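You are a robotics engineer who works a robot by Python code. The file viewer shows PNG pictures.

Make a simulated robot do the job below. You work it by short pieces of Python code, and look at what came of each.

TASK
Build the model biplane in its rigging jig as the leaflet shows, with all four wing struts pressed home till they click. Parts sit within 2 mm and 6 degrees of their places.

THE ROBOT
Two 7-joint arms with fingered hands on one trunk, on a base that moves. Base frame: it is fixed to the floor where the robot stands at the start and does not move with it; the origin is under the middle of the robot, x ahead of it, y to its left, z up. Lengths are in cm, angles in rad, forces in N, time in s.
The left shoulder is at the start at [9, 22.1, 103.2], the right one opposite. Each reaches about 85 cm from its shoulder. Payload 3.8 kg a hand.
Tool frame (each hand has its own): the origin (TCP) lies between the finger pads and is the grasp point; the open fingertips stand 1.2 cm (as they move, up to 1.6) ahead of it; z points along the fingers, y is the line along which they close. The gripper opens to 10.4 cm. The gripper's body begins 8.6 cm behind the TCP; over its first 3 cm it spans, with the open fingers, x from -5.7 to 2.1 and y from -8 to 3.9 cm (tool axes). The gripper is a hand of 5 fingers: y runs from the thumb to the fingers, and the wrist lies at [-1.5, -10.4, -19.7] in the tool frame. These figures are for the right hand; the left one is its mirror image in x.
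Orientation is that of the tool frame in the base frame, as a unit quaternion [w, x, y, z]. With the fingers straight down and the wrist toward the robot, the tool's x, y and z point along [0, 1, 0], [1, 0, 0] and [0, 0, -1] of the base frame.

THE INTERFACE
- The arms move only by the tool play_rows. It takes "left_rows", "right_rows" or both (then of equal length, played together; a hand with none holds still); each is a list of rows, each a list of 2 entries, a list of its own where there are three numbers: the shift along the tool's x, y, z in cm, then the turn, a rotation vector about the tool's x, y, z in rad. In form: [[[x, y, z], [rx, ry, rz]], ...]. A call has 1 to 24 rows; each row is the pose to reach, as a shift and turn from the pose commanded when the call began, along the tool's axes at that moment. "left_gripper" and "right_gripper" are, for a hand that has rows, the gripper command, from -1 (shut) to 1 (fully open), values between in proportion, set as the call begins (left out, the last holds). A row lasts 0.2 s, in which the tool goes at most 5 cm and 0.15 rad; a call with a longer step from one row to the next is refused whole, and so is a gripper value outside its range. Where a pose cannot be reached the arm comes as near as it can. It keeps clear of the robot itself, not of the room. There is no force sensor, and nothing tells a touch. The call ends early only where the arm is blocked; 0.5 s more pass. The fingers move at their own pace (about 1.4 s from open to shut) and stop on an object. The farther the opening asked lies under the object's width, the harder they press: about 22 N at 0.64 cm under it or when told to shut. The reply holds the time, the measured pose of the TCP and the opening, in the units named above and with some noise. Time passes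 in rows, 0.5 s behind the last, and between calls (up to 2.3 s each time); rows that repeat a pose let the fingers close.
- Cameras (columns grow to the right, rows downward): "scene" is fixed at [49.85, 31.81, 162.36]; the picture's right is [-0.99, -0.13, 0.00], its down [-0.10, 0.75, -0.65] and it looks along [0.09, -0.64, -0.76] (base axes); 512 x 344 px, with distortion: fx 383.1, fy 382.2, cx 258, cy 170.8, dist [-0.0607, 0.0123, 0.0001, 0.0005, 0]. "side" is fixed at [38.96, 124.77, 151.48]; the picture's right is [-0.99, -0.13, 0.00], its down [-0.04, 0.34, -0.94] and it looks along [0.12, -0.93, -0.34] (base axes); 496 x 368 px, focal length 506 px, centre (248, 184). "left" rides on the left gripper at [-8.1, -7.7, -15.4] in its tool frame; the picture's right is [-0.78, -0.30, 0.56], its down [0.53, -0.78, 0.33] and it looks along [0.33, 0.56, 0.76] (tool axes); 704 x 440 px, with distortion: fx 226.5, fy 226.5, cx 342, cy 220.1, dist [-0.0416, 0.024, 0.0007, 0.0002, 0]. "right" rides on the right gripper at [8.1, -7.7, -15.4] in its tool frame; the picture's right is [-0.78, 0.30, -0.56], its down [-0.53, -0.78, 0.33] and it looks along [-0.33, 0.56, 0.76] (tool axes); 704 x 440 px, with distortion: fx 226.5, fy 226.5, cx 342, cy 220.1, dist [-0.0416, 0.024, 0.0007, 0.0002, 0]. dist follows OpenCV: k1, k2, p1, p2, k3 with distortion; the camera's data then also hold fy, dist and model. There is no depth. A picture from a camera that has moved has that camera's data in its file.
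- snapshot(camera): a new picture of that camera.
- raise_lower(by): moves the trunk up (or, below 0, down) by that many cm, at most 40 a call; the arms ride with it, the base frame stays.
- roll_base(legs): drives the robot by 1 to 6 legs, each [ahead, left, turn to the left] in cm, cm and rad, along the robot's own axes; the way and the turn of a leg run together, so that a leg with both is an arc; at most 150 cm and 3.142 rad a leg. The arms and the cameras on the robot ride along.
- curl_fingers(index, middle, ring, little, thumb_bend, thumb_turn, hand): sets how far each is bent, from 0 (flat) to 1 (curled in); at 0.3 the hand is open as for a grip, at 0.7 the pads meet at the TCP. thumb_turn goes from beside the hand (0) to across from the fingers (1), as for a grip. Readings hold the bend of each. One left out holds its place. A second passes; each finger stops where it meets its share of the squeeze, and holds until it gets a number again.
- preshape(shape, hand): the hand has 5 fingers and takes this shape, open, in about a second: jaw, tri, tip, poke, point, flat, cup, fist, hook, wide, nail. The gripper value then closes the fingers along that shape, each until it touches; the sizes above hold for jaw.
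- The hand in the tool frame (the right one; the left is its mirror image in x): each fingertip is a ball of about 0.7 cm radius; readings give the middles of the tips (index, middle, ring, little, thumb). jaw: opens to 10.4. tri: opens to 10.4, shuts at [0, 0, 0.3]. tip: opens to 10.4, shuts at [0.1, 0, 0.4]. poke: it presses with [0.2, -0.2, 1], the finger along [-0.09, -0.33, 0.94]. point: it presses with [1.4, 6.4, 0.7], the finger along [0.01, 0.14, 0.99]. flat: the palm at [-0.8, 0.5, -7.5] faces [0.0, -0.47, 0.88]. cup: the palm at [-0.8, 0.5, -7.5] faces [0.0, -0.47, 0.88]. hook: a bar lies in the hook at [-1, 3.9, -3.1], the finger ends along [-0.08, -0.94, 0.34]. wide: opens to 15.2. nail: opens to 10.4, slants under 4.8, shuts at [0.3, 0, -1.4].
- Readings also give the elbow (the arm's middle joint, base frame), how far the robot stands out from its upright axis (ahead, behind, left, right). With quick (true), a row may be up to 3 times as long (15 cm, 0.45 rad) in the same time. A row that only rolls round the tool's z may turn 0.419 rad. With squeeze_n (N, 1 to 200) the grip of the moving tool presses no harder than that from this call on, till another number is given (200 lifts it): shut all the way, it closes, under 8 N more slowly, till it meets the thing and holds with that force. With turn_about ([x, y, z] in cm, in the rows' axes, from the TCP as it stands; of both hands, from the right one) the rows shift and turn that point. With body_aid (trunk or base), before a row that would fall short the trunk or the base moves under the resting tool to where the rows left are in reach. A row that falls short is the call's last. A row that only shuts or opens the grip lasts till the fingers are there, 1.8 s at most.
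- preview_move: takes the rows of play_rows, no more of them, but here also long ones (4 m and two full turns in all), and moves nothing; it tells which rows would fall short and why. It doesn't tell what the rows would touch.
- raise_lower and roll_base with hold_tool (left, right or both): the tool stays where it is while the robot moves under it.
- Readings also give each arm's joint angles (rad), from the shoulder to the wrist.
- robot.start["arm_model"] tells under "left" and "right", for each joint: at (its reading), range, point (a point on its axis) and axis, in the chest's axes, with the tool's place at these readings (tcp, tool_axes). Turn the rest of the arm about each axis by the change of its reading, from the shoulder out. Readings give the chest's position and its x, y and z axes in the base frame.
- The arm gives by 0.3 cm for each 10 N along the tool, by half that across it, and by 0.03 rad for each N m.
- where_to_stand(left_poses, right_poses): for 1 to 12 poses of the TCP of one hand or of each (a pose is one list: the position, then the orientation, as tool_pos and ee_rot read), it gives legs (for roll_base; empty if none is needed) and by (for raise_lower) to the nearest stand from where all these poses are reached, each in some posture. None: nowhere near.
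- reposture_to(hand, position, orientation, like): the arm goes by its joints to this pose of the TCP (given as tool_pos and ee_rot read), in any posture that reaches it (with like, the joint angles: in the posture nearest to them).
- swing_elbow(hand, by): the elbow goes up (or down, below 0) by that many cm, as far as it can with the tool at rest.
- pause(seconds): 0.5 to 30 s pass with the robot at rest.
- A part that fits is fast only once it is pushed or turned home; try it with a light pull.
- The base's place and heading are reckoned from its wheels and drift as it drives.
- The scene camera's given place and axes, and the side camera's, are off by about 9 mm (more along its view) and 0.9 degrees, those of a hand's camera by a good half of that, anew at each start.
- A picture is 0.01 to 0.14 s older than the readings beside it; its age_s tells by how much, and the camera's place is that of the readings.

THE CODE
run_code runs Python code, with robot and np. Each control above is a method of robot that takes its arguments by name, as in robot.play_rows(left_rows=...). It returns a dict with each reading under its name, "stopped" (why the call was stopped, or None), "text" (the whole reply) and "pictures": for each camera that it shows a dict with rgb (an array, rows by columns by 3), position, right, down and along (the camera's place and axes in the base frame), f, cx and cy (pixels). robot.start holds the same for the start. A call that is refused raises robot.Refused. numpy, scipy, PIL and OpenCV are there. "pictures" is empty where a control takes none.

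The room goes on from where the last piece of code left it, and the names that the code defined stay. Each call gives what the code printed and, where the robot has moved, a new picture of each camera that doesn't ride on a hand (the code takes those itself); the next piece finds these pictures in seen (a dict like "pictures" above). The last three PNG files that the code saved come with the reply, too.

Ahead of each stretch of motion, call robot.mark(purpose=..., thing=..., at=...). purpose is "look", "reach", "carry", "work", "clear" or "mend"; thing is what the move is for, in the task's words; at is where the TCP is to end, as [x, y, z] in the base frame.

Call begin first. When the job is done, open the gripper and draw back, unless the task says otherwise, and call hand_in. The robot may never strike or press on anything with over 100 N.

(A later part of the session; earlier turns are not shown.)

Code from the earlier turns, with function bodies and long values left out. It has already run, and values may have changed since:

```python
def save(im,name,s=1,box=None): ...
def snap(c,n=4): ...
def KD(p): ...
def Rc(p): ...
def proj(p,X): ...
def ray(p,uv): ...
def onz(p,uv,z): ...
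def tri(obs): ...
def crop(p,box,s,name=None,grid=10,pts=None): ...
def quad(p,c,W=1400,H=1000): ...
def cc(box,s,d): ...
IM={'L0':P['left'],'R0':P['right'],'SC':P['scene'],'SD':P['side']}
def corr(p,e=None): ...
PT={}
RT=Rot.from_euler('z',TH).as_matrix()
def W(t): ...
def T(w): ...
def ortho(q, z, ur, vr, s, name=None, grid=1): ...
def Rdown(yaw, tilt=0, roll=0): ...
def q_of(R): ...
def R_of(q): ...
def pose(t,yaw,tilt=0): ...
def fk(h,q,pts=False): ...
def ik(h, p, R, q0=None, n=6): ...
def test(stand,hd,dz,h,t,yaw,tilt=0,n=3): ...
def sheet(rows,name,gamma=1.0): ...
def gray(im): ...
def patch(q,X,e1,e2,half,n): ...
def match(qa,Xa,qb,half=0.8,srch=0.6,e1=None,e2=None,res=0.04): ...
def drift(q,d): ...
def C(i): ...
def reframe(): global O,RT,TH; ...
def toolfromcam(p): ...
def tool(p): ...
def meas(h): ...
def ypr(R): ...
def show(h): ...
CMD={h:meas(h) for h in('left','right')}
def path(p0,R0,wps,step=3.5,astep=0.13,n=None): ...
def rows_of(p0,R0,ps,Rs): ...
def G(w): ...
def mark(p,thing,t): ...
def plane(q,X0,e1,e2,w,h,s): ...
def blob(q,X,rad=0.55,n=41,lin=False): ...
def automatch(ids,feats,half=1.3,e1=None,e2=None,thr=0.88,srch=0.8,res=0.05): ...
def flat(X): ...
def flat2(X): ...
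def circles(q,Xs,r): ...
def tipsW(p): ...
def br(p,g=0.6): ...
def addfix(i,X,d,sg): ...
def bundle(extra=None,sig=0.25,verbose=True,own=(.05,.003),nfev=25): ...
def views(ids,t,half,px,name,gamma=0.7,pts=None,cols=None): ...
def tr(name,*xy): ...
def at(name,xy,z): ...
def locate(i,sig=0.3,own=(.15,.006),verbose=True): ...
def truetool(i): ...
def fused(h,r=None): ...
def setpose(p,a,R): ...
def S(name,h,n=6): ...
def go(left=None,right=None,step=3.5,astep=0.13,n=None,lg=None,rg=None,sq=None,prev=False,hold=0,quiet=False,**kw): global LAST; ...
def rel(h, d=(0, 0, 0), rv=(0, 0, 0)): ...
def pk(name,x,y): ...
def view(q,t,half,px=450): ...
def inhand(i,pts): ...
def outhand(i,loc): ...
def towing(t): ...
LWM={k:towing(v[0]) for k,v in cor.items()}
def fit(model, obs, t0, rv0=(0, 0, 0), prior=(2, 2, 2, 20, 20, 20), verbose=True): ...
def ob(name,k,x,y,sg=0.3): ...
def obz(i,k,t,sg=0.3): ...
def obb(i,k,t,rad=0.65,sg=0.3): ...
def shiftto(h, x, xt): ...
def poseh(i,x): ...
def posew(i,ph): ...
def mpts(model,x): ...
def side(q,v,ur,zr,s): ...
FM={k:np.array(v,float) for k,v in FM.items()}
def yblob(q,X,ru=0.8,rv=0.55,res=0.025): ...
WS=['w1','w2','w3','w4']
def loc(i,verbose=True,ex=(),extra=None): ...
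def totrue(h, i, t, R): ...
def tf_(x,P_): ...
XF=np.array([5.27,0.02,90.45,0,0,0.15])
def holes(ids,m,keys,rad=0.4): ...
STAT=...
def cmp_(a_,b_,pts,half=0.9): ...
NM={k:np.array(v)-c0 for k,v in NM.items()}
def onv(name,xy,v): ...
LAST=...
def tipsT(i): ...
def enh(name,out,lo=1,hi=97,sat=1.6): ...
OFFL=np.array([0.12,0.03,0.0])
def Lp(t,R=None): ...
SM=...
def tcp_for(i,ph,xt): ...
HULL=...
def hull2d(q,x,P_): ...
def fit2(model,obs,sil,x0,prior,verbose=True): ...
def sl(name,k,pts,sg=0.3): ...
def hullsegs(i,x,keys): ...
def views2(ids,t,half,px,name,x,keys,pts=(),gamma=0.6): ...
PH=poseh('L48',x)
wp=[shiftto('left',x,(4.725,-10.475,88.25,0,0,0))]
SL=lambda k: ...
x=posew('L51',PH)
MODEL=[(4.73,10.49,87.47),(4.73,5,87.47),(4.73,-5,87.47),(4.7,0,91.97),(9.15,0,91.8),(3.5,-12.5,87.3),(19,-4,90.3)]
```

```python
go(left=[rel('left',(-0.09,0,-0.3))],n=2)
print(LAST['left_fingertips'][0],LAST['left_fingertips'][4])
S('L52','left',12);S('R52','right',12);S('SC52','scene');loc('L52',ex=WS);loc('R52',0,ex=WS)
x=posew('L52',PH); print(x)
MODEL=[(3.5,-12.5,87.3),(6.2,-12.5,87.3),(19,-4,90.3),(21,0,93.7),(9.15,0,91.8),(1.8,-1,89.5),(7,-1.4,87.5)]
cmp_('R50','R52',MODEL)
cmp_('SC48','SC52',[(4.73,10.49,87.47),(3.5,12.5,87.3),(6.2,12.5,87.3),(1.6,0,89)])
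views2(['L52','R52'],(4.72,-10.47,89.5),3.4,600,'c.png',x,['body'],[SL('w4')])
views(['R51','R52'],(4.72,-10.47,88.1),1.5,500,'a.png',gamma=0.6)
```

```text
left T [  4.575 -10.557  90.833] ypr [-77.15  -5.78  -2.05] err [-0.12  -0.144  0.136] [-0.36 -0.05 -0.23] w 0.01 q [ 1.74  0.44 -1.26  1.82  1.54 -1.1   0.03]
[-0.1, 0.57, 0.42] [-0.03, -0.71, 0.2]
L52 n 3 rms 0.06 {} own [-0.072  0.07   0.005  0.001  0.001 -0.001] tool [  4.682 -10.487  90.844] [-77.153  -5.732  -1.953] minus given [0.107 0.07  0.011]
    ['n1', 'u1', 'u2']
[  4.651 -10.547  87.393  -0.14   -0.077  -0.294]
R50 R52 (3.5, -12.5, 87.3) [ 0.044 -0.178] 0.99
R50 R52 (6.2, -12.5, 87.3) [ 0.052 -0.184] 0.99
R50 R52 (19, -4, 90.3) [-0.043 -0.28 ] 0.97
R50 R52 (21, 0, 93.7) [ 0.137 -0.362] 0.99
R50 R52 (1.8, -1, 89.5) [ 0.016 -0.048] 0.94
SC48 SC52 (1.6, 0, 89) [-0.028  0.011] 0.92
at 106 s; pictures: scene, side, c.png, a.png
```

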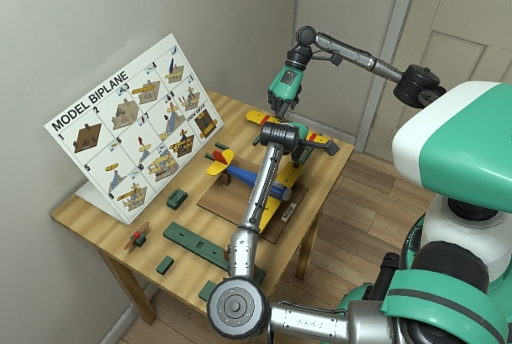

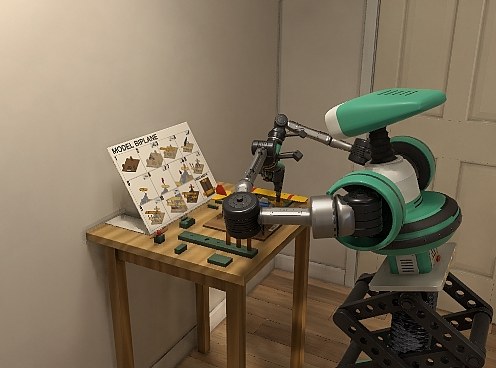

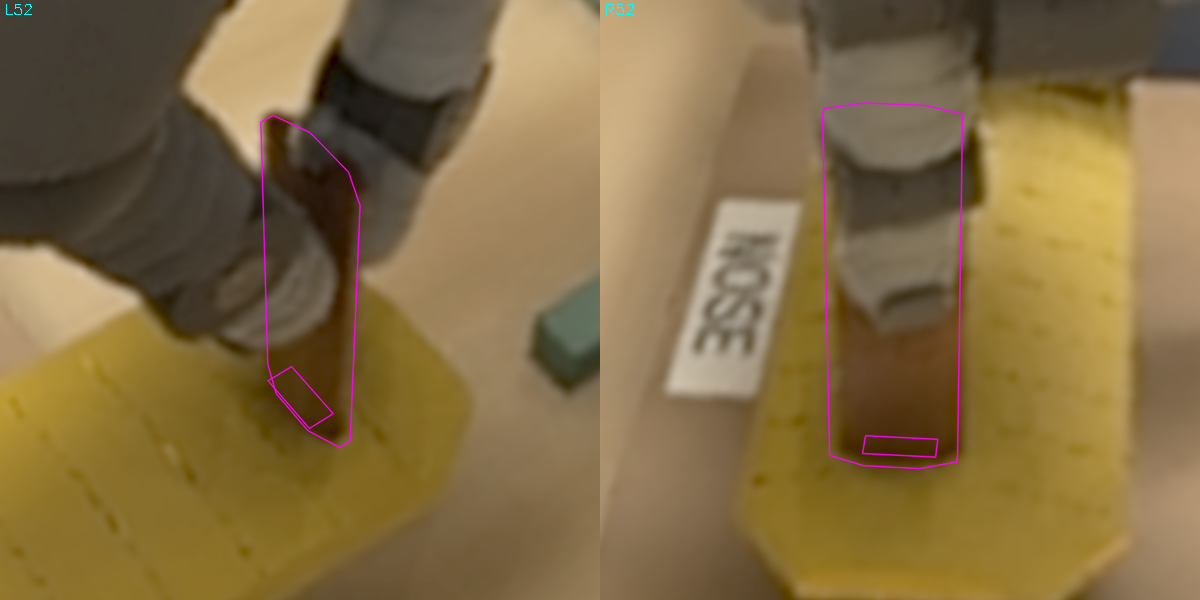

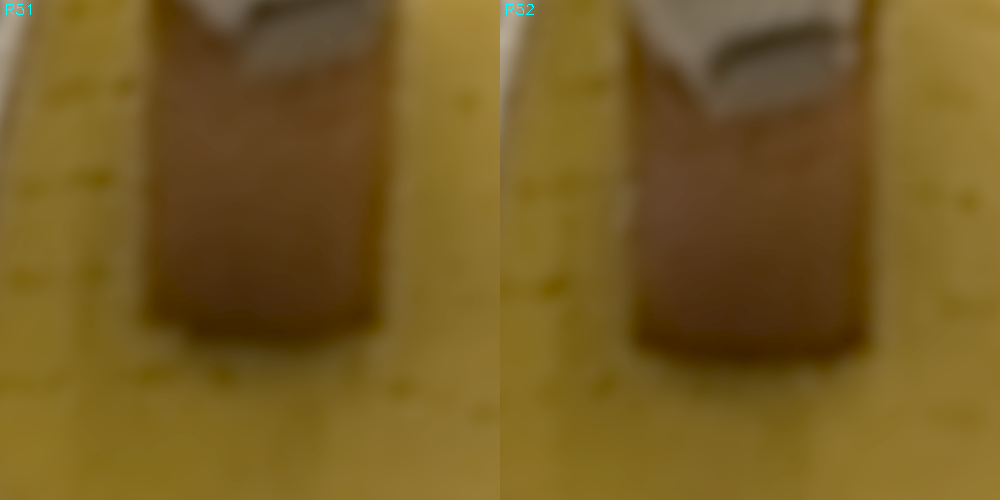

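```python
go(left=[rel('left',(0.05,0.06,0.62))],n=3)
S('L53','left',12);S('R53','right',12);S('SC53','scene');loc('L53',ex=WS);loc('R53',0,ex=WS)
x=posew('L53',PH); print(x)
cmp_('R50','R53',MODEL)
views(['R50','R52','R53'],(4.72,-10.47,88.0),2.6,490,'a.png',gamma=0.6)
```

```text
left T [  4.861 -10.275  91.296] ypr [-77.09  -5.64  -2.18] err [ 0.117  0.078 -0.022] [-0.24  0.11 -0.19] w 0.0 q [ 1.74  0.44 -1.26  1.81  1.55 -1.11  0.02]
L53 n 3 rms 0.06 {} own [ 0.023  0.022  0.015  0.    -0.001 -0.001] tool [  4.844 -10.257  91.252] [-77.148  -5.573  -2.186] minus given [-0.017  0.018 -0.043]
    ['n1', 'u1', 'u2']
[  4.797 -10.311  87.801  -0.037   0.184  -0.312]
R50 R53 (19, -4, 90.3) [0.063 0.159] 0.98
R50 R53 (21, 0, 93.7) [0.059 0.048] 1.0
R50 R53 (9.15, 0, 91.8) [ 0.042 -0.344] 1.0
R50 R53 (1.8, -1, 89.5) [0.068 0.02 ] 0.99
R50 R53 (7, -1.4, 87.5) [0.025 0.293] 0.99
at 107 s; pictures: scene, side, a.png
```

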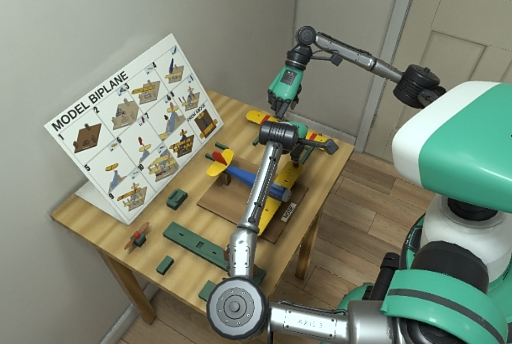

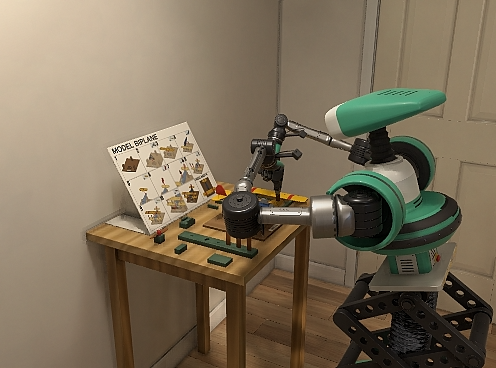

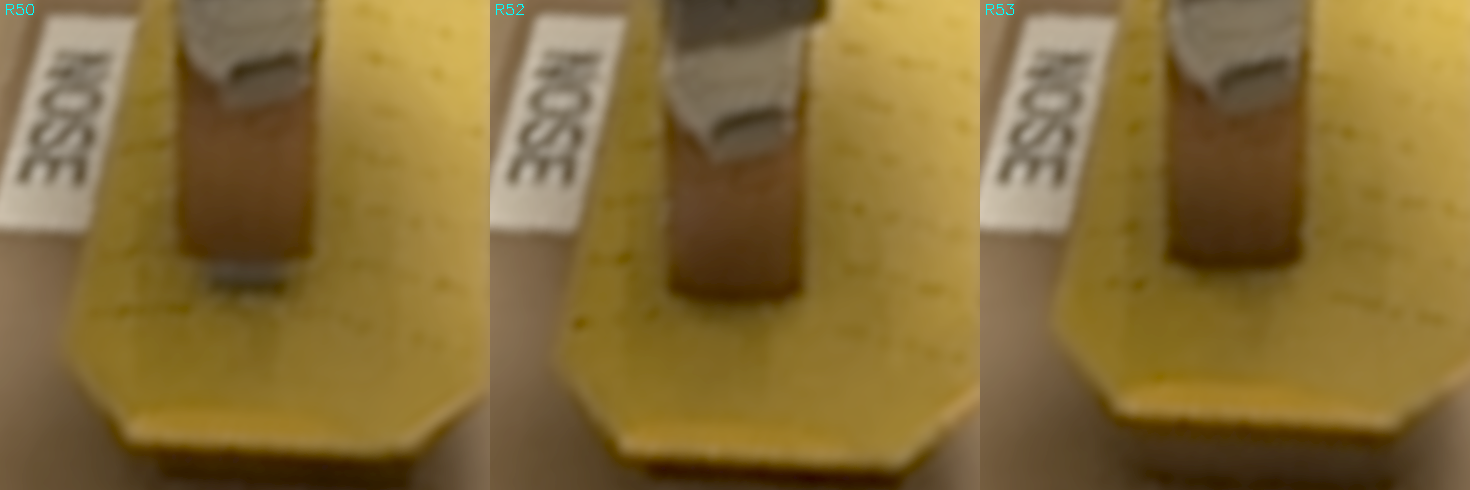

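```python
print('MODEL',MODEL);print('STAT',STAT);print('PT',PT);print('FM',FM);print('XF',XF);print('LWM',LWM);print('NM',NM);print('HULL',HULL if len(str(HULL))<1500 else list(HULL));print(list(IM.keys())[-40:]); print(SL('w4')); print(OFFL)
```

```text
MODEL [(3.5, -12.5, 87.3), (6.2, -12.5, 87.3), (19, -4, 90.3), (21, 0, 93.7), (9.15, 0, 91.8), (1.8, -1, 89.5), (7, -1.4, 87.5)]
STAT [(0.06, -9.45, 82.8), (22.42, -9.42, 82.83), (22.46, 9.43, 82.82), (0.04, 9.44, 82.78), (-2, 17, 83.55), (-2, 21, 83.55), (23.6, 17, 83.55), (23.6, 21, 83.55), (5, -15, 83.3), (20, -15, 83.3), (5.2, -22.5, 82.6), (19.8, -22.5, 82.6), (18.9, -0.85, 82.83), (18.9, 0.85, 82.83), (26.1, 8.45, 82.3), (26, -5.3, 83.2), (26, -10.3, 83.2), (0, 19, 83.6), (3.5, 19, 83.6), (7, 19, 83.6), (10.5, 19, 83.6)]
PT {'c1': array([ 53.677, -43.465,  83.934]), 'c2': array([ 52.984, -45.308,  83.892]), 'h2': array([ 48.518, -43.043,  83.874]), 'h3': array([ 57.855, -46.603,  83.883]), 'h4': array([ 62.979, -48.626,  83.883]), 'jFL': array([ 72.389, -22.249,  82.819]), 'jFR': array([ 65.529, -39.788,  82.84 ]), 'jNL': array([ 51.481, -14.139,  82.767]), 'jNR': array([ 44.705, -31.781,  82.793]), 'lBL': array([ 87.309, -13.264,  82.542]), 'lBR': array([ 71.722, -52.281,  82.556]), 'lTL': array([101.107, -18.792, 108.598]), 'lTR': array([ 85.739, -57.691, 108.616]), 'nFL': array([ 50.838, -20.731,  82.842]), 'nFR': array([ 48.643, -26.378,  82.841]), 'nNL': array([ 49.539, -20.255,  82.841]), 'nNR': array([ 47.382, -25.922,  82.849]), 's1': array([54.955, -5.195, 88.474]), 's2': array([58.17 , -6.489, 88.439]), 's3': array([61.436, -7.676, 88.437]), 's4': array([64.757, -8.913, 88.418]), 'spin': array([83.044, -9.681, 85.364]), 'tNL': array([54.604,  7.747, 82.05 ]), 'u1': array([ 42.284, -48.863,  83.866]), 'u2':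 array([ 47.406, -50.847,  83.873]), 'h1': array([ 43.385, -41.058,  83.879]), 'u3': array([ 56.729, -54.447,  83.879]), 'u4': array([ 61.869, -56.44 ,  83.885]), 'f0': array([ 99.481, -20.232, 106.983]), 'f1': array([ 97.244, -25.873, 106.975]), 'f2': array([ 95.045, -28.548, 105.137]), 'f3': array([ 95.421, -22.621, 101.959]), 'f4': array([ 90.904, -31.147, 100.123]), 'f5': array([ 90.887, -26.915,  97.392]), 'f6': array([ 87.12 , -36.426,  97.385]), 'f7': array([ 87.37 , -30.468,  93.991]), 'f8': array([ 83.168, -42.857,  95.124]), 'f9': array([ 83.544, -39.777,  93.762]), 'f10': array([ 80.165, -40.524,  88.8  ]), 'f11': array([ 81.288, -35.924,  87.669]), 'f12': array([ 79.128, -39.267,  86.326]), 'f13': array([ 76.882, -48.119,  88.345]), 'f14': array([ 75.807, -45.216,  84.77 ]), 'f15': array([ 74.094, -49.554,  84.772]), 'f16': array([ 78.971, -45.492,  90.046]), 'f17': array([ 77.536, -49.146,  90.061]), 'f18': array([ 83.014, -28.196,  85.526]), 'f19': array([ 86.641, -25.65 ,  89.744]), 'f20': array([ 83.597, -32.91 ,  89.472]), 'f21': array([ 87.783, -34.574,  97.272]), 'f22': array([ 98.714, -18.947, 104.926]), 'f23': array([ 85.573, -20.465,  84.718]), 'f24': array([ 87.23 , -18.034,  85.832]), 'f25': array([ 88.135, -41.398, 102.193]), 'f26': array([ 84.   , -51.158, 101.753]), 'f27': array([ 87.478, -47.723, 105.174]), 'f28': array([ 91.33 , -37.964, 105.164]), 'f29': array([ 83.321, -46.088,  97.435]), 'f30': array([ 79.422, -49.894,  93.575]), 'n0': array([ 49.491, -22.238,  82.86 ]), 'n1': array([ 48.556, -24.643,  82.847]), 'w1': array([ 56.239, -14.857,  87.47 ]), 'w2': array([ 54.252, -19.98 ,  87.47 ]), 'w3': array([ 50.65 , -29.293,  87.47 ]), 'w4': array([ 48.66 , -34.409,  87.47 ])}
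FM {'kRL': array([4.57, 0.81, 0.  ]), 'kRR': array([ 4.57, -0.81,  0.  ]), 'kFR': array([ 3.45, -0.81,  0.  ]), 'kFL': array([3.45, 0.81, 0.  ]), 'pRL': array([0.43 , 0.285, 1.52 ]), 'pRR': array([ 0.43 , -0.285,  1.52 ]), 'pFR': array([-1.445, -0.285,  1.52 ]), 'pFL': array([-1.445,  0.285,  1.52 ]), 'tf': array([13.87,  0.  , -0.34]), 'tb': array([16.51,  0.  , -0.31]), 'ts': array([15.22,  0.  , -0.37]), 'eR': array([16.87, -0.53, -0.41]), 'eRb': array([16.89, -0.5 , -1.29])}
XF [ 5.27  0.02 90.45  0.    0.    0.15]
LWM {'A': array([ 2.216, 11.262, -0.431]), 'B': array([ 1.313, 12.508, -0.507]), 'Cc': array([-1.433, 12.491, -0.332]), 'c1': array([0.99, 0.  , 0.  ]), 'c2': array([-0.99,  0.  ,  0.  ]), 'h1': array([-0.48, 10.49, -0.01]), 'h2': array([-0.48,  4.99, -0.01]), 'h3': array([-0.48, -5.  , -0.01]), 'h4': array([ -0.48, -10.5 ,  -0.01])}
NM {'bfR': array([-1.535, -0.18 ,  0.   ]), 'bfL': array([-1.535,  0.18 ,  0.   ]), 'brR': array([ 2.366, -0.18 ,  0.   ]), 'brL': array([2.366, 0.18 , 0.   ]), 'tfR': array([ 0.4 , -0.18,  3.27]), 'tfL': array([0.4 , 0.18, 3.27]), 'trR': array([ 1.755, -0.18 ,  3.29 ]), 'trL': array([1.755, 0.18 , 3.29 ])}
HULL {'body': array([[-0.75,  0.08,  0.  ],
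       [-0.33,  0.25,  0.  ],
       [ 0.33,  0.25,  0.  ],
       [ 0.75,  0.08,  0.  ],
       [ 0.75, -0.08,  0.  ],
       [ 0.33, -0.25,  0.  ],
       [-0.33, -0.25,  0.  ],
       [-0.75, -0.08,  0.  ],
       [-0.75,  0.08,  0.  ],
       [-0.75,  0.08,  4.5 ],
       [-0.33,  0.25,  4.5 ],
       [ 0.33,  0.25,  4.5 ],
       [ 0.75,  0.08,  4.5 ],
       [ 0.75, -0.08,  4.5 ],
       [ 0.33, -0.25,  4.5 ],
       [-0.33, -0.25,  4.5 ],
       [-0.75, -0.08,  4.5 ],
       [-0.75,  0.08,  4.5 ]]), 'ten': array([[-0.38, -0.14,  0.  ],
       [-0.38, -0.14, -0.5 ],
       [-0.38,  0.14,  0.  ],
       [-0.38,  0.14, -0.5 ],
       [ 0.38, -0.14,  0.  ],
       [ 0.38, -0.14, -0.5 ],
       [ 0.38,  0.14,  0.  ],
       [ 0.38,  0.14, -0.5 ]])}
['L36', 'R36', 'L37', 'R37', 'L38', 'L39', 'R39', 'SC39', 'L40', 'R40', 'L41', 'L42', 'R42', 'SC42', 'L43', 'R43', 'L44', 'R44', 'L45', 'R45', 'L46', 'R46', 'L47', 'L48', 'R48', 'SC48', 'SD48', 'L49', 'R49', 'L50', 'R50', 'L51', 'R51', 'SC51', 'L52', 'R52', 'SC52', 'L53', 'R53', 'SC53']
[[  4.295 -10.66   87.47 ]
 [  5.155 -10.66   87.47 ]
 [  5.155 -10.3    87.47 ]
 [  4.295 -10.3    87.47 ]
 [  4.295 -10.66   87.47 ]]
[0.12 0.03 0.  ]
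at 107 s; pictures: none, as the robot has not moved
```

```python
wp=rel('left',(-0.06,-0.12,-0.36))
mark('work','wing strut',wp[0])
go(left=[wp],n=2)
S('L54','left');S('R54','right');S('SC54','scene')
loc('L54',ex=WS);loc('R54',ex=WS)
print(T(truetool('L54')[0]))
for c in 'LR':
    cmp_(c+'49',c+'54',MODEL)
cmp_('SC48','SC54',MODEL)
views(['L54','R54'],(4.73,-10.48,88),3,500,'a.png',0.6,pts=[SL('w4')])
save(IM['R54'],'b.png',2);save(IM['L54'],'c.png',2)
```

```text
left T [  4.642 -10.531  90.969] ypr [-77.18  -5.66  -2.08] err [-0.042 -0.058  0.011] [-0.24  0.01 -0.27] w 0.02 q [ 1.74  0.44 -1.26  1.82  1.54 -1.1   0.02]
L54 n 3 rms 0.05 {} own [-0.004  0.073 -0.012  0.002 -0.    -0.001] tool [  4.673 -10.437  90.94 ] [-77.166  -5.573  -2.045] minus given [ 0.03   0.094 -0.029]
    ['n1', 'u1', 'u2']
R54 n 19 rms 0.12 {} own [-0.027  0.037  0.101 -0.001  0.001 -0.   ] tool [ 15.143 -25.799  88.402] [89.932  0.125 -0.382] minus given [ 0.014  0.038 -0.105]
    ['u1', 'u2']
[  4.673 -10.437  90.94 ]
L49 L54 (3.5, -12.5, 87.3) [-0.123  0.073] 0.97
L49 L54 (19, -4, 90.3) [-0.055 -0.007] 0.95
L49 L54 (7, -1.4, 87.5) [-0.055 -0.064] 0.96
R49 R54 (3.5, -12.5, 87.3) [-0.007 -0.071] 1.0
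R49 R54 (6.2, -12.5, 87.3) [-0.018 -0.074] 0.99
R49 R54 (19, -4, 90.3) [-0.019 -0.055] 0.99
R49 R54 (21, 0, 93.7) [ 0.015 -0.047] 1.0
R49 R54 (1.8, -1, 89.5) [-0.02   0.051] 0.93
R49 R54 (7, -1.4, 87.5) [-0.058  0.085] 0.98
SC48 SC54 (3.5, -12.5, 87.3) [-0.016 -0.015] 0.95
SC48 SC54 (19, -4, 90.3) [0.008 0.004] 1.0
SC48 SC54 (21, 0, 93.7) [ 0.001 -0.007] 1.0
SC48 SC54 (1.8, -1, 89.5) [-0.071 -0.103] 0.95
at 109 s; pictures: scene, side, a.png, b.png, c.png
```

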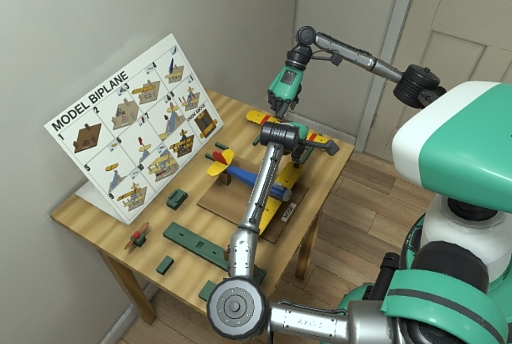

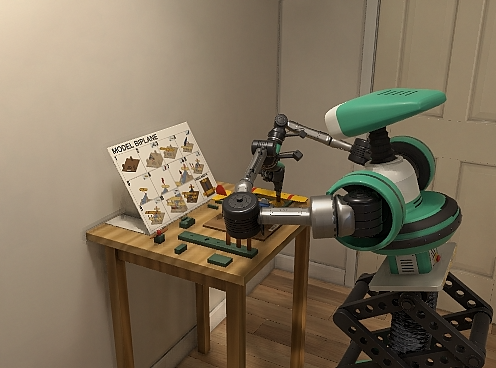

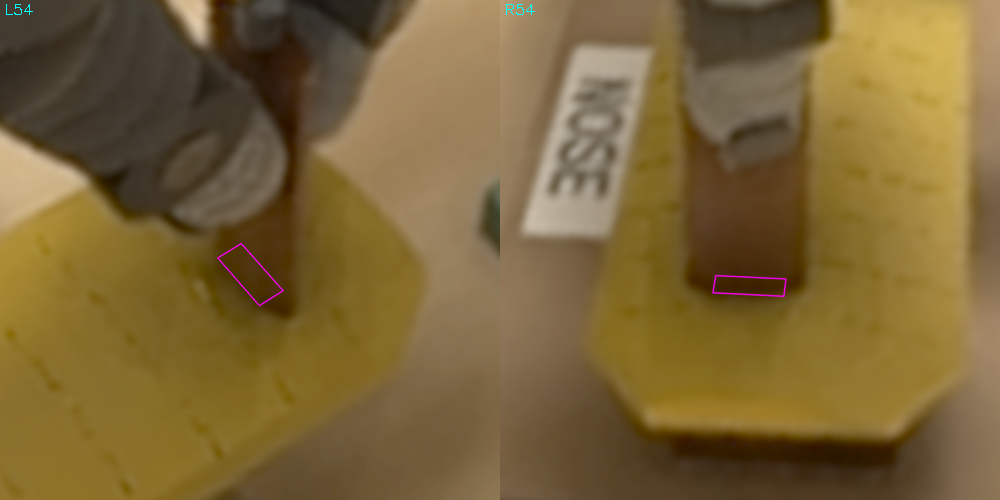

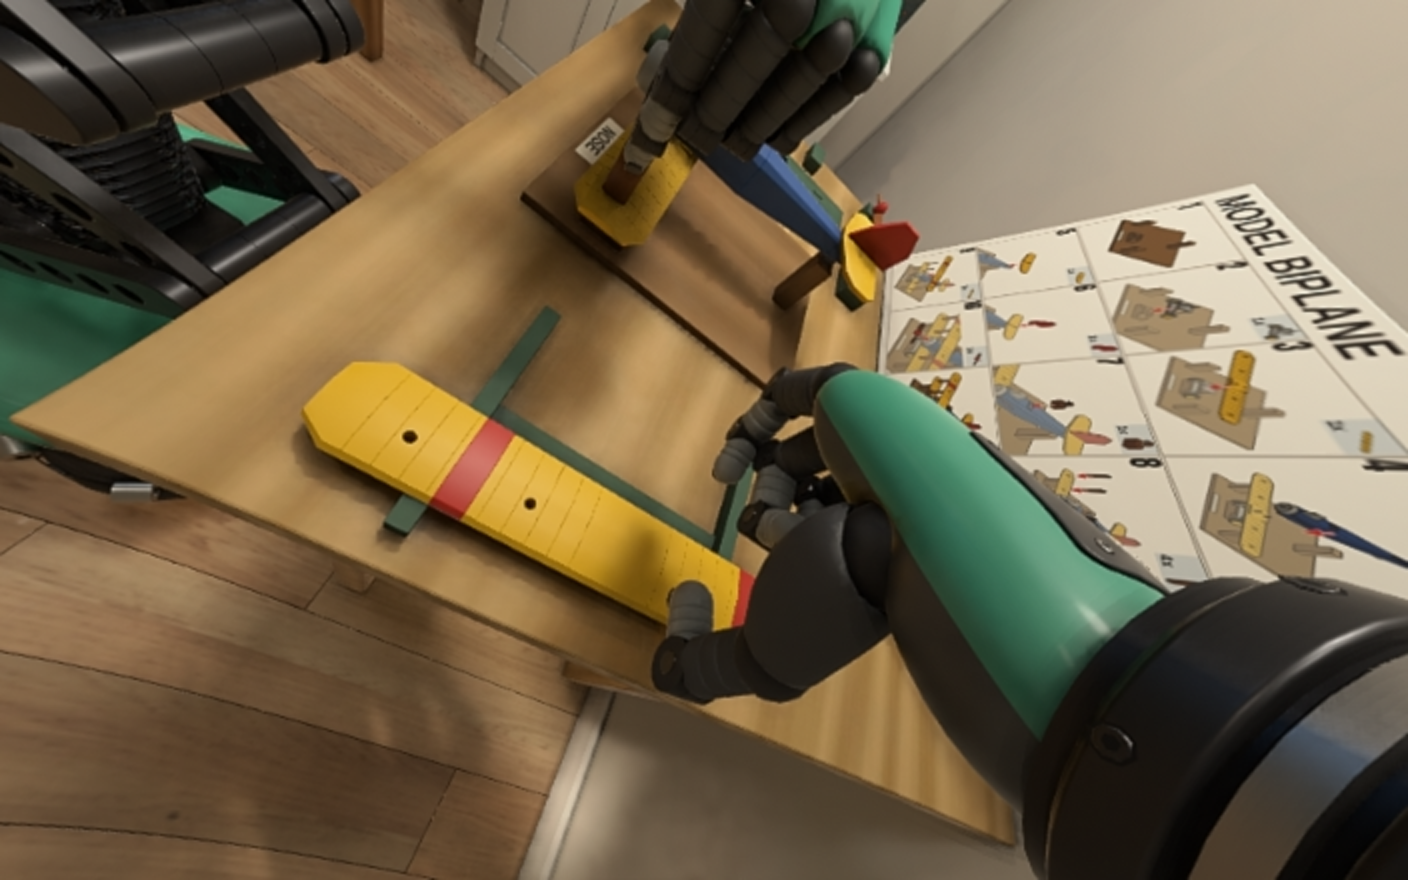

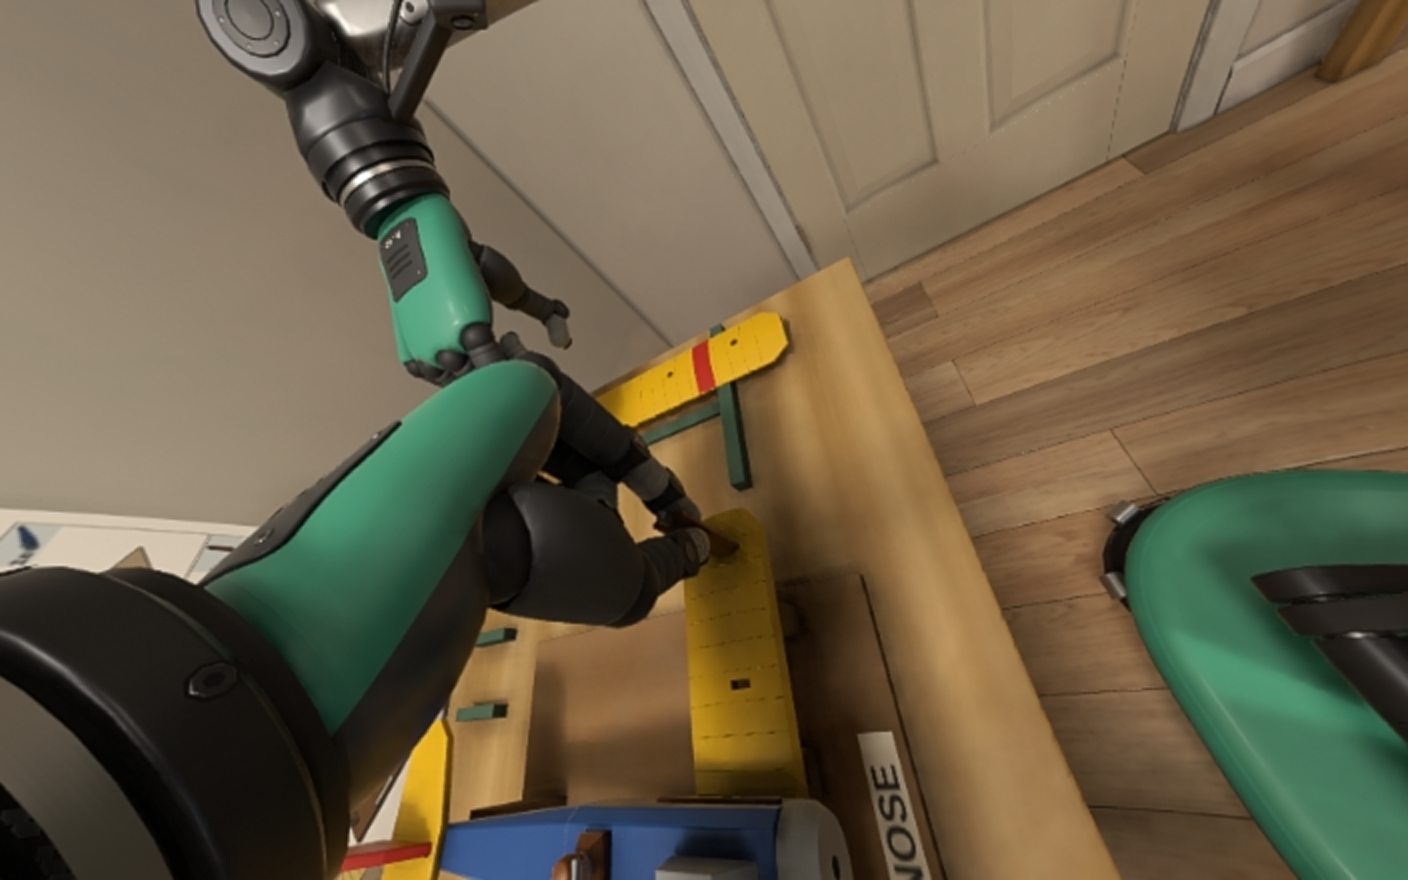

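```python
print(np.round(LAST['left_fingertips'],2)); print(tipsT('L54'))
RS=RT.T@truetool('L54')[1]; print(ypr(RT@RS))
RSc=RT.T@CMD['left'][1]; print(ypr(CMD['left'][1]))
p0=T(CMD['left'][0]); print(p0)
print({k:T(PT[k]).round(2) for k in ['s1','s2','s3','s4']})
wps=[(p0+[0,0,3.4],RSc),((5.2,-2,97),RSc),((6.8,16.5,94.5),RSc),Lp((7.04,19.02,90.6),RSc)]
print(go(left=wps,prev=True))
import inspect
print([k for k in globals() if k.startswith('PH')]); print(PH)
```

```text
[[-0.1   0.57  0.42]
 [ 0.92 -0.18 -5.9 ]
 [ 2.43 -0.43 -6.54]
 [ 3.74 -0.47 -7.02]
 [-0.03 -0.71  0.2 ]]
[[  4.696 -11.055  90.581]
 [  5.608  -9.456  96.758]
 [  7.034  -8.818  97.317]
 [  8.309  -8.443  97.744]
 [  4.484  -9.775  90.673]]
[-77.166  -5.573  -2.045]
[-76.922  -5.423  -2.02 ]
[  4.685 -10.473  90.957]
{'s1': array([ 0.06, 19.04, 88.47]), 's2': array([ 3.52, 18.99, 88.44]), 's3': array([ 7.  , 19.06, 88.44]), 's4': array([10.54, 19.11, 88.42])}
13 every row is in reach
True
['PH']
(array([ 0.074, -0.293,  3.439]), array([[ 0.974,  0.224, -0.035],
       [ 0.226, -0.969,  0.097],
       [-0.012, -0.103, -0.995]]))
at 109 s; pictures: scene, side
```

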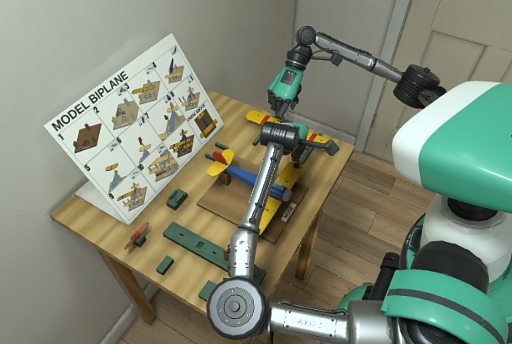

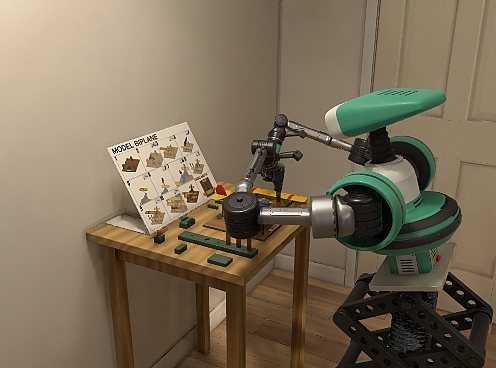

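```python
mark('clear','wing strut',p0+[0,0,3.4])
go(left=[rel('left')],n=1,lg=G(2.4))
S('R55','right');S('L55','left')
mark('reach','wing strut',(7.04,19.05,87.0))
go(left=wps)
S('L56','left');S('R56','right');S('SC56','scene')
loc('L56',ex=WS);loc('R56',ex=['w4','w1','w2'])
print(tipsT('L56'))
cmp_('R49','R56',MODEL);cmp_('SC48','SC56',MODEL)
x4=np.array([4.725,-10.48,87.47,0,0,0])
views2(['R55','R56','SC56'],(4.73,-10.48,90),3.5,480,'a.png',x4,['body'],pts=[x4[:3]+[0,0,5.08]])
save(IM['L56'],'b.png',2)
```

```text
left T [  4.61  -10.521  90.797] ypr [-77.16  -5.6   -2.11] err [-0.075 -0.048 -0.16 ] [-0.19  0.05 -0.25] w 2.61 q [ 1.73  0.44 -1.26  1.82  1.54 -1.1   0.03]
left T [ 7.158 18.937 90.384] ypr [-77.12  -5.69  -2.1 ] err [ 0.238 -0.053 -0.216] [-0.27  0.02 -0.2 ] w 2.61 q [ 1.49  1.19 -0.98  1.9   2.01 -1.28 -0.67]
L56 n 13 rms 0.09 {} own [ 0.025  0.074 -0.053  0.001  0.001 -0.   ] tool [ 7.16  19.038 90.385] [-77.089  -5.686  -2.032] minus given [0.003 0.101 0.001]
    ['n0']
R56 n 19 rms 0.13 {} own [-0.025  0.047  0.087 -0.001  0.    -0.001] tool [ 15.143 -25.801  88.404] [89.922  0.124 -0.388] minus given [ 0.022  0.019 -0.095]
    ['u1', 'u2']
[[ 7.553 17.129 90.189]
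 [ 7.925 20.185 95.153]
 [ 9.456 20.81  95.711]
 [10.719 21.261 96.292]
 [ 6.7   21.018 90.012]]
R49 R56 (6.2, -12.5, 87.3) [0.029 0.119] 0.91
R49 R56 (19, -4, 90.3) [-0.006 -0.016] 0.99
R49 R56 (21, 0, 93.7) [ 0.002 -0.02 ] 1.0
R49 R56 (1.8, -1, 89.5) [0.006 0.109] 0.94
R49 R56 (7, -1.4, 87.5) [-0.019 -0.048] 0.99
SC48 SC56 (3.5, -12.5, 87.3) [ 0.01  -0.138] 0.94
SC48 SC56 (19, -4, 90.3) [ 0.044 -0.07 ] 0.99
SC48 SC56 (21, 0, 93.7) [ 0.016 -0.005] 1.0
SC48 SC56 (1.8, -1, 89.5) [ 0.044 -0.118] 0.95
SC48 SC56 (7, -1.4, 87.5) [ 0.025 -0.14 ] 0.9
at 113 s; pictures: scene, side, a.png, b.png
```

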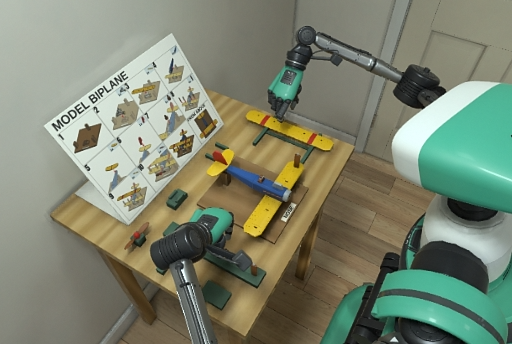

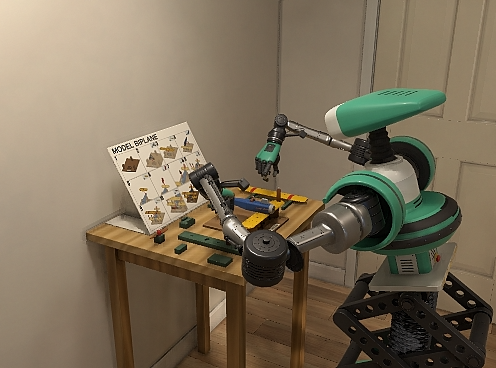

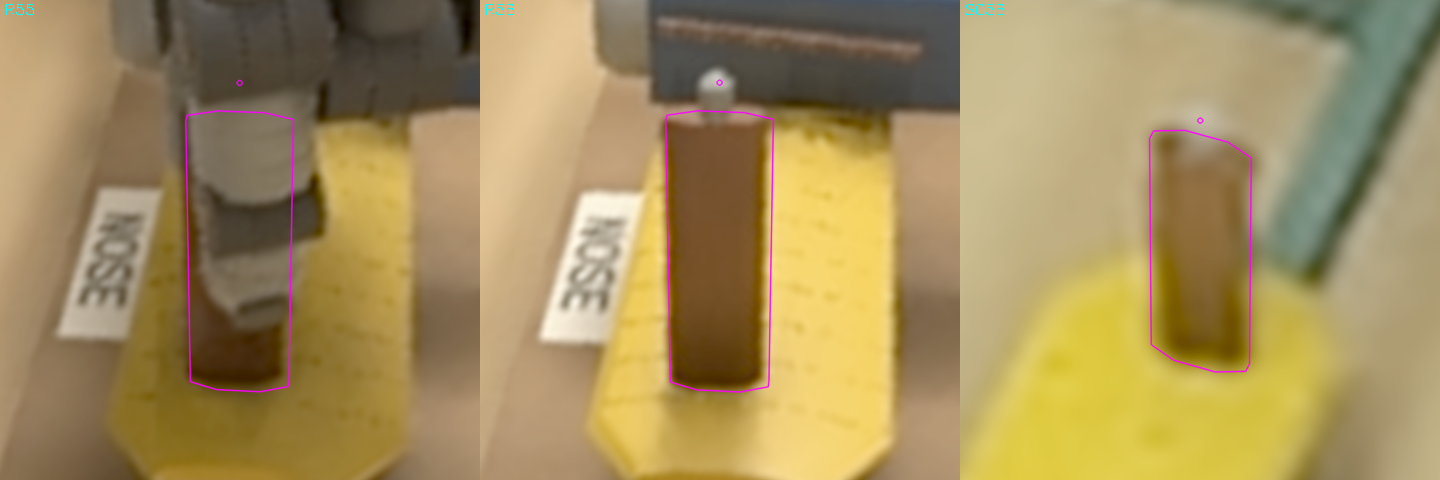

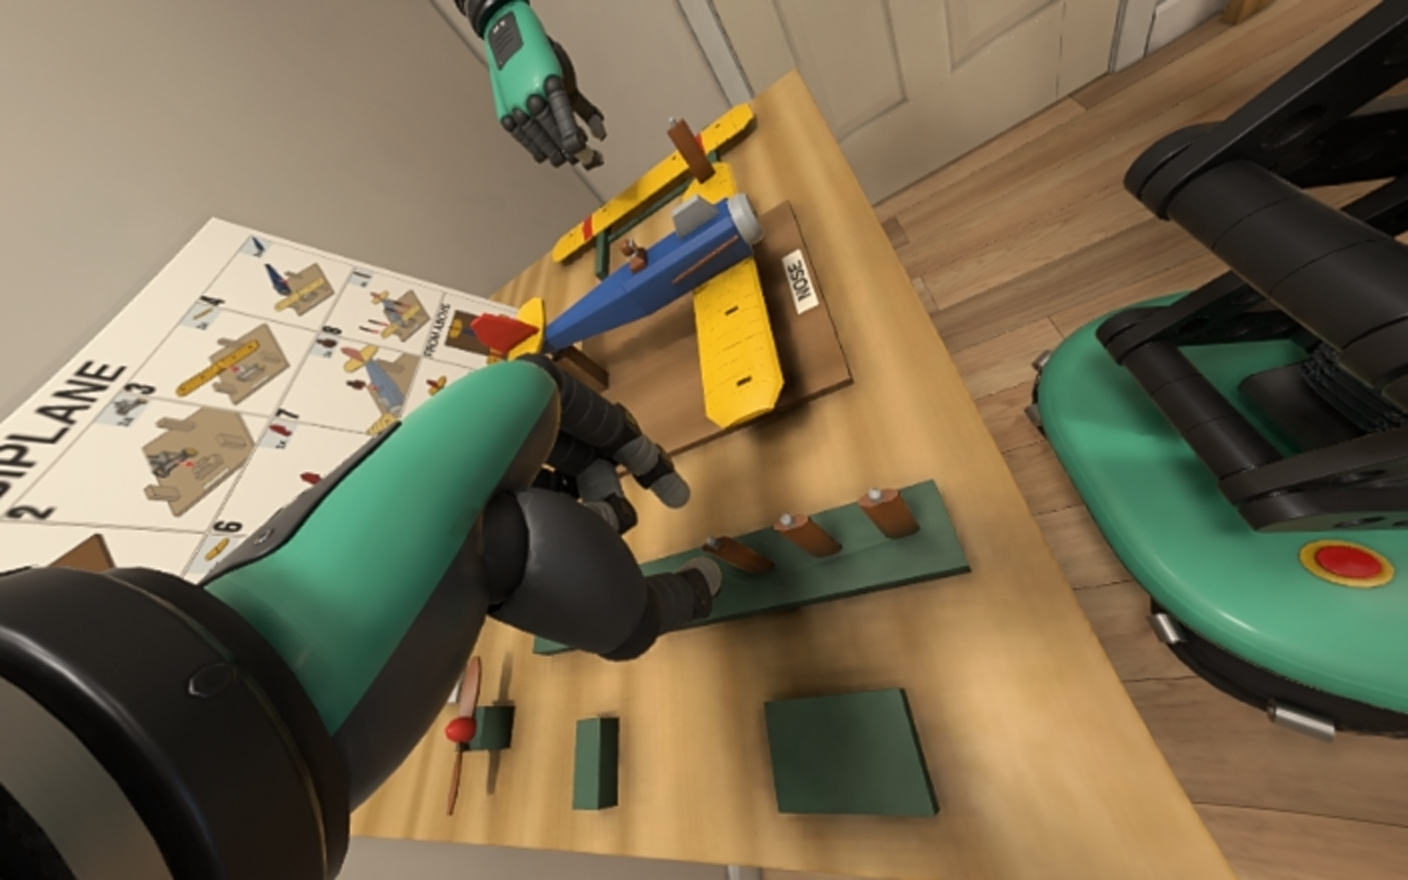

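```python
segs=[]
for u in (0.03,3.5,7.0):
    x=np.array([u,19.0,83.53,0,0,0]); segs+=hullsegs('L56',x,['body'])+[x[:3]+[0,0,5.08]]
views(['L56'],(3.5,19,86.5),5.5,900,'a.png',0.6,pts=segs)
views(['L56'],(4.7,5,88),8,900,'b.png',0.6,pts=[SL(k) for k in WS]+hullsegs('L56',x4,['body']))
```

```text
at 113 s; pictures: a.png, b.png
```

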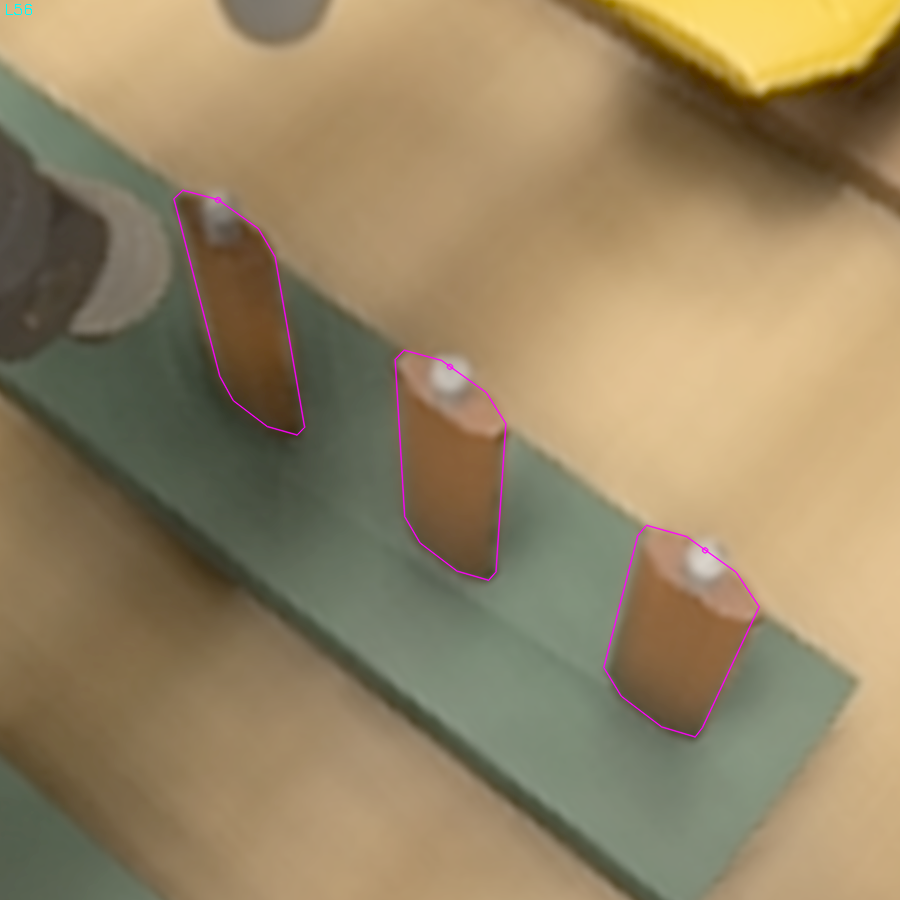

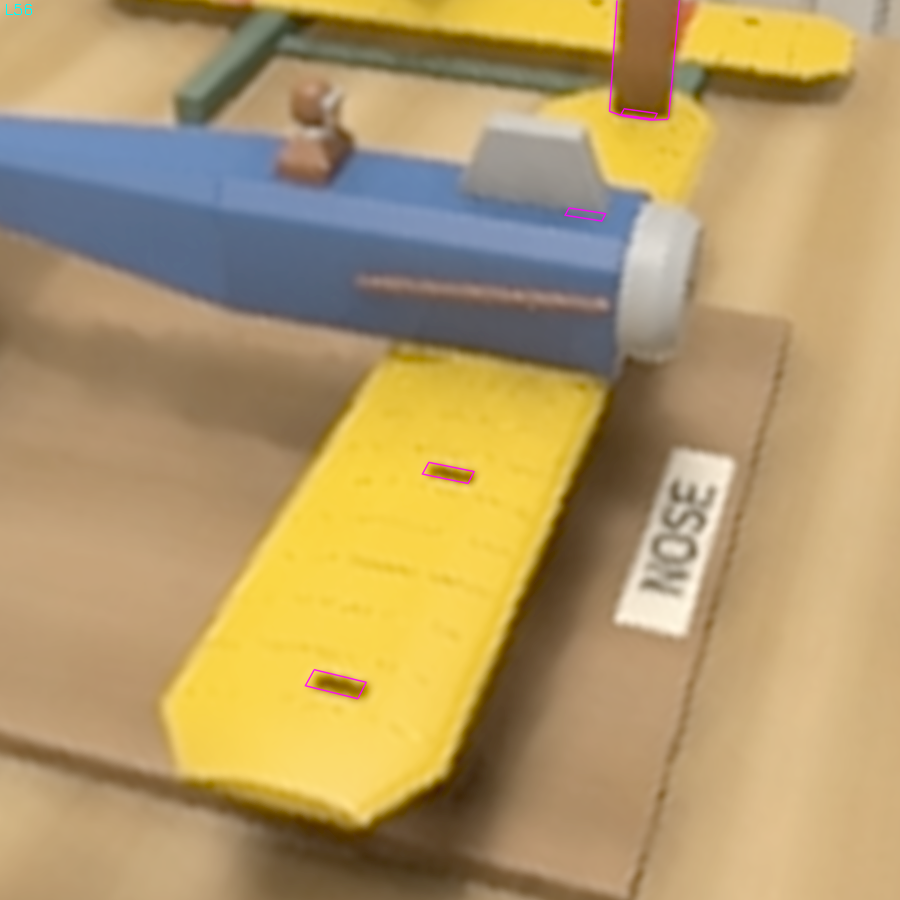

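```python
wp=totrue('left','L56',(7.04,19.06,87.05),RS)
print(wp[0])
go(left=[wp],step=1.6)
S('L57','left');loc('L57',ex=['w4','w3'])
print(tipsT('L57')[[0,4]],tipsT('L57')[[0,4]].mean(0))
segs=[]
for u in (0.03,3.5,7.0):
    x=np.array([u,19.03,83.53,0,0,0]); segs+=hullsegs('L57',x,['body'])+[x[:3]+[0,0,5.08]]
views(['L57'],(4.5,19,86.5),5,900,'a.png',0.6,pts=segs)
```

```text
[ 6.8   19.012 87.265]
left T [ 6.769 18.913 87.185] ypr [-77.16  -5.62  -2.16] err [-0.031 -0.099 -0.079] [-0.33  0.06 -0.17] w 2.61 q [ 1.45  1.22 -1.03  1.93  2.   -1.2  -0.71]
L57 n 17 rms 0.14 {} own [-0.074  0.09  -0.033  0.001  0.001 -0.   ] tool [ 6.87  19.011 87.221] [-77.123  -5.626  -2.095] minus given [0.101 0.098 0.036]
    ['n0', 'w1', 'w2']
[[ 7.261 17.101 87.023]
 [ 6.411 20.992 86.85 ]] [ 6.836 19.047 86.937]
at 115 s; pictures: scene, side, a.png
```

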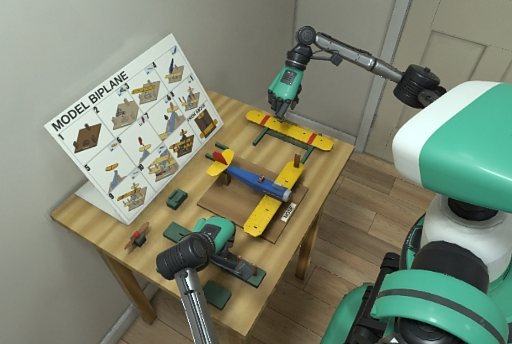

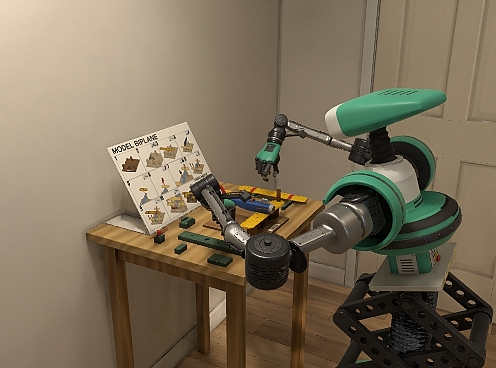

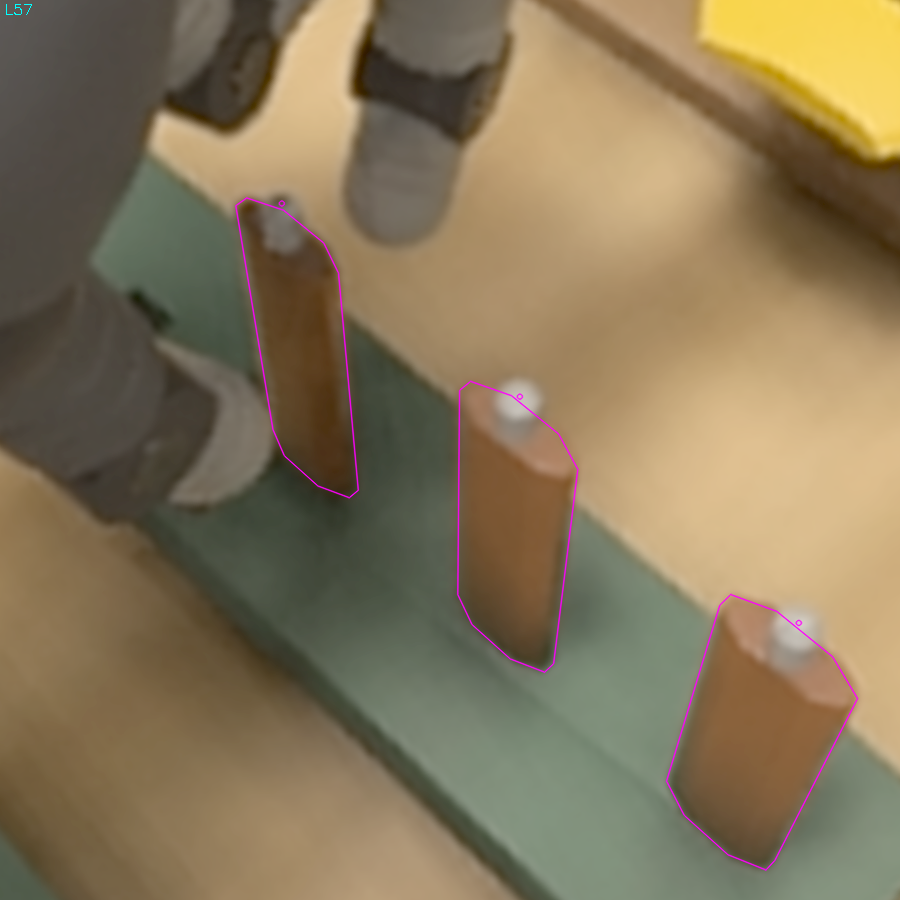

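```python
go(left=[rel('left',(0.13,0.03,-0.13))],n=1,lg=G(1.3))
S('L58','left');loc('L58',ex=['w4','w3'])
print(tipsT('L58')[[0,4]],tipsT('L58')[[0,4]].mean(0))
```

```text
left T [ 6.878 18.866 87.044] ypr [-77.12  -5.63  -2.18] err [-0.051 -0.176 -0.091] [-0.35  0.07 -0.13] w 1.49 q [ 1.45  1.22 -1.03  1.93  2.   -1.2  -0.72]
L58 n 17 rms 0.13 {} own [-0.081  0.159 -0.021  0.001  0.001 -0.001] tool [ 7.013 19.013 87.045] [-77.118  -5.626  -2.1  ] minus given [0.134 0.147 0.001]
    ['n0', 'w1', 'w2']
[[ 7.315 17.622 86.774]
 [ 6.733 20.539 86.558]] [ 7.024 19.081 86.666]
at 115 s; pictures: scene, side
```

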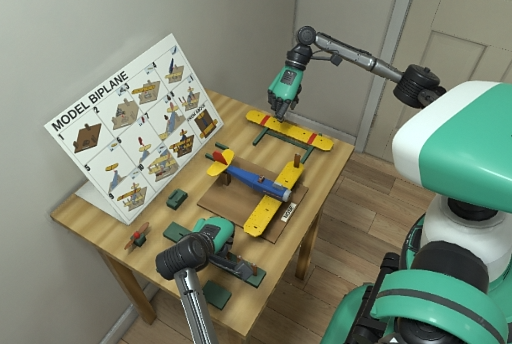

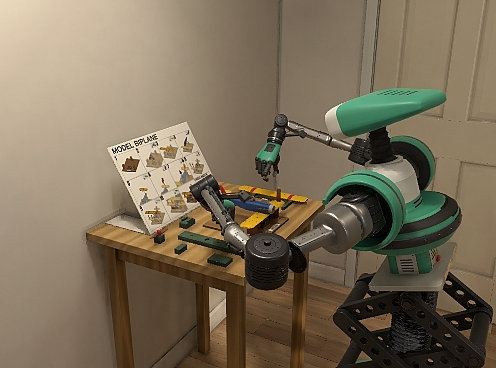

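```python
go(left=[rel('left')],n=1,lg=-1,sq=10)
S('L59','left');loc('L59',ex=['w4','w3'])
print(tipsT('L59')[[0,4]],tipsT('L59')[[0,4]].mean(0))
x=np.array([7.0,19.03,83.53,0,0,0])
views2(['L58','L59'],(7,19,86),3.2,600,'a.png',x,['body'],pts=[x[:3]+[0,0,5.08]])
```

```text
left T [ 6.853 18.882 87.044] ypr [-77.13  -5.6   -2.2 ] err [-0.077 -0.16  -0.091] [-0.32  0.09 -0.15] w 0.76 q [ 1.45  1.22 -1.03  1.93  2.   -1.2  -0.72]
L59 n 17 rms 0.12 {} own [-0.082  0.156 -0.019  0.     0.002 -0.001] tool [ 6.997 19.023 87.053] [-77.118  -5.622  -2.093] minus given [0.144 0.141 0.009]
    ['n0', 'w1', 'w2']
[[ 6.941 18.237 86.854]
 [ 6.835 19.832 86.76 ]] [ 6.888 19.035 86.807]
at 117 s; pictures: scene, side, a.png
```

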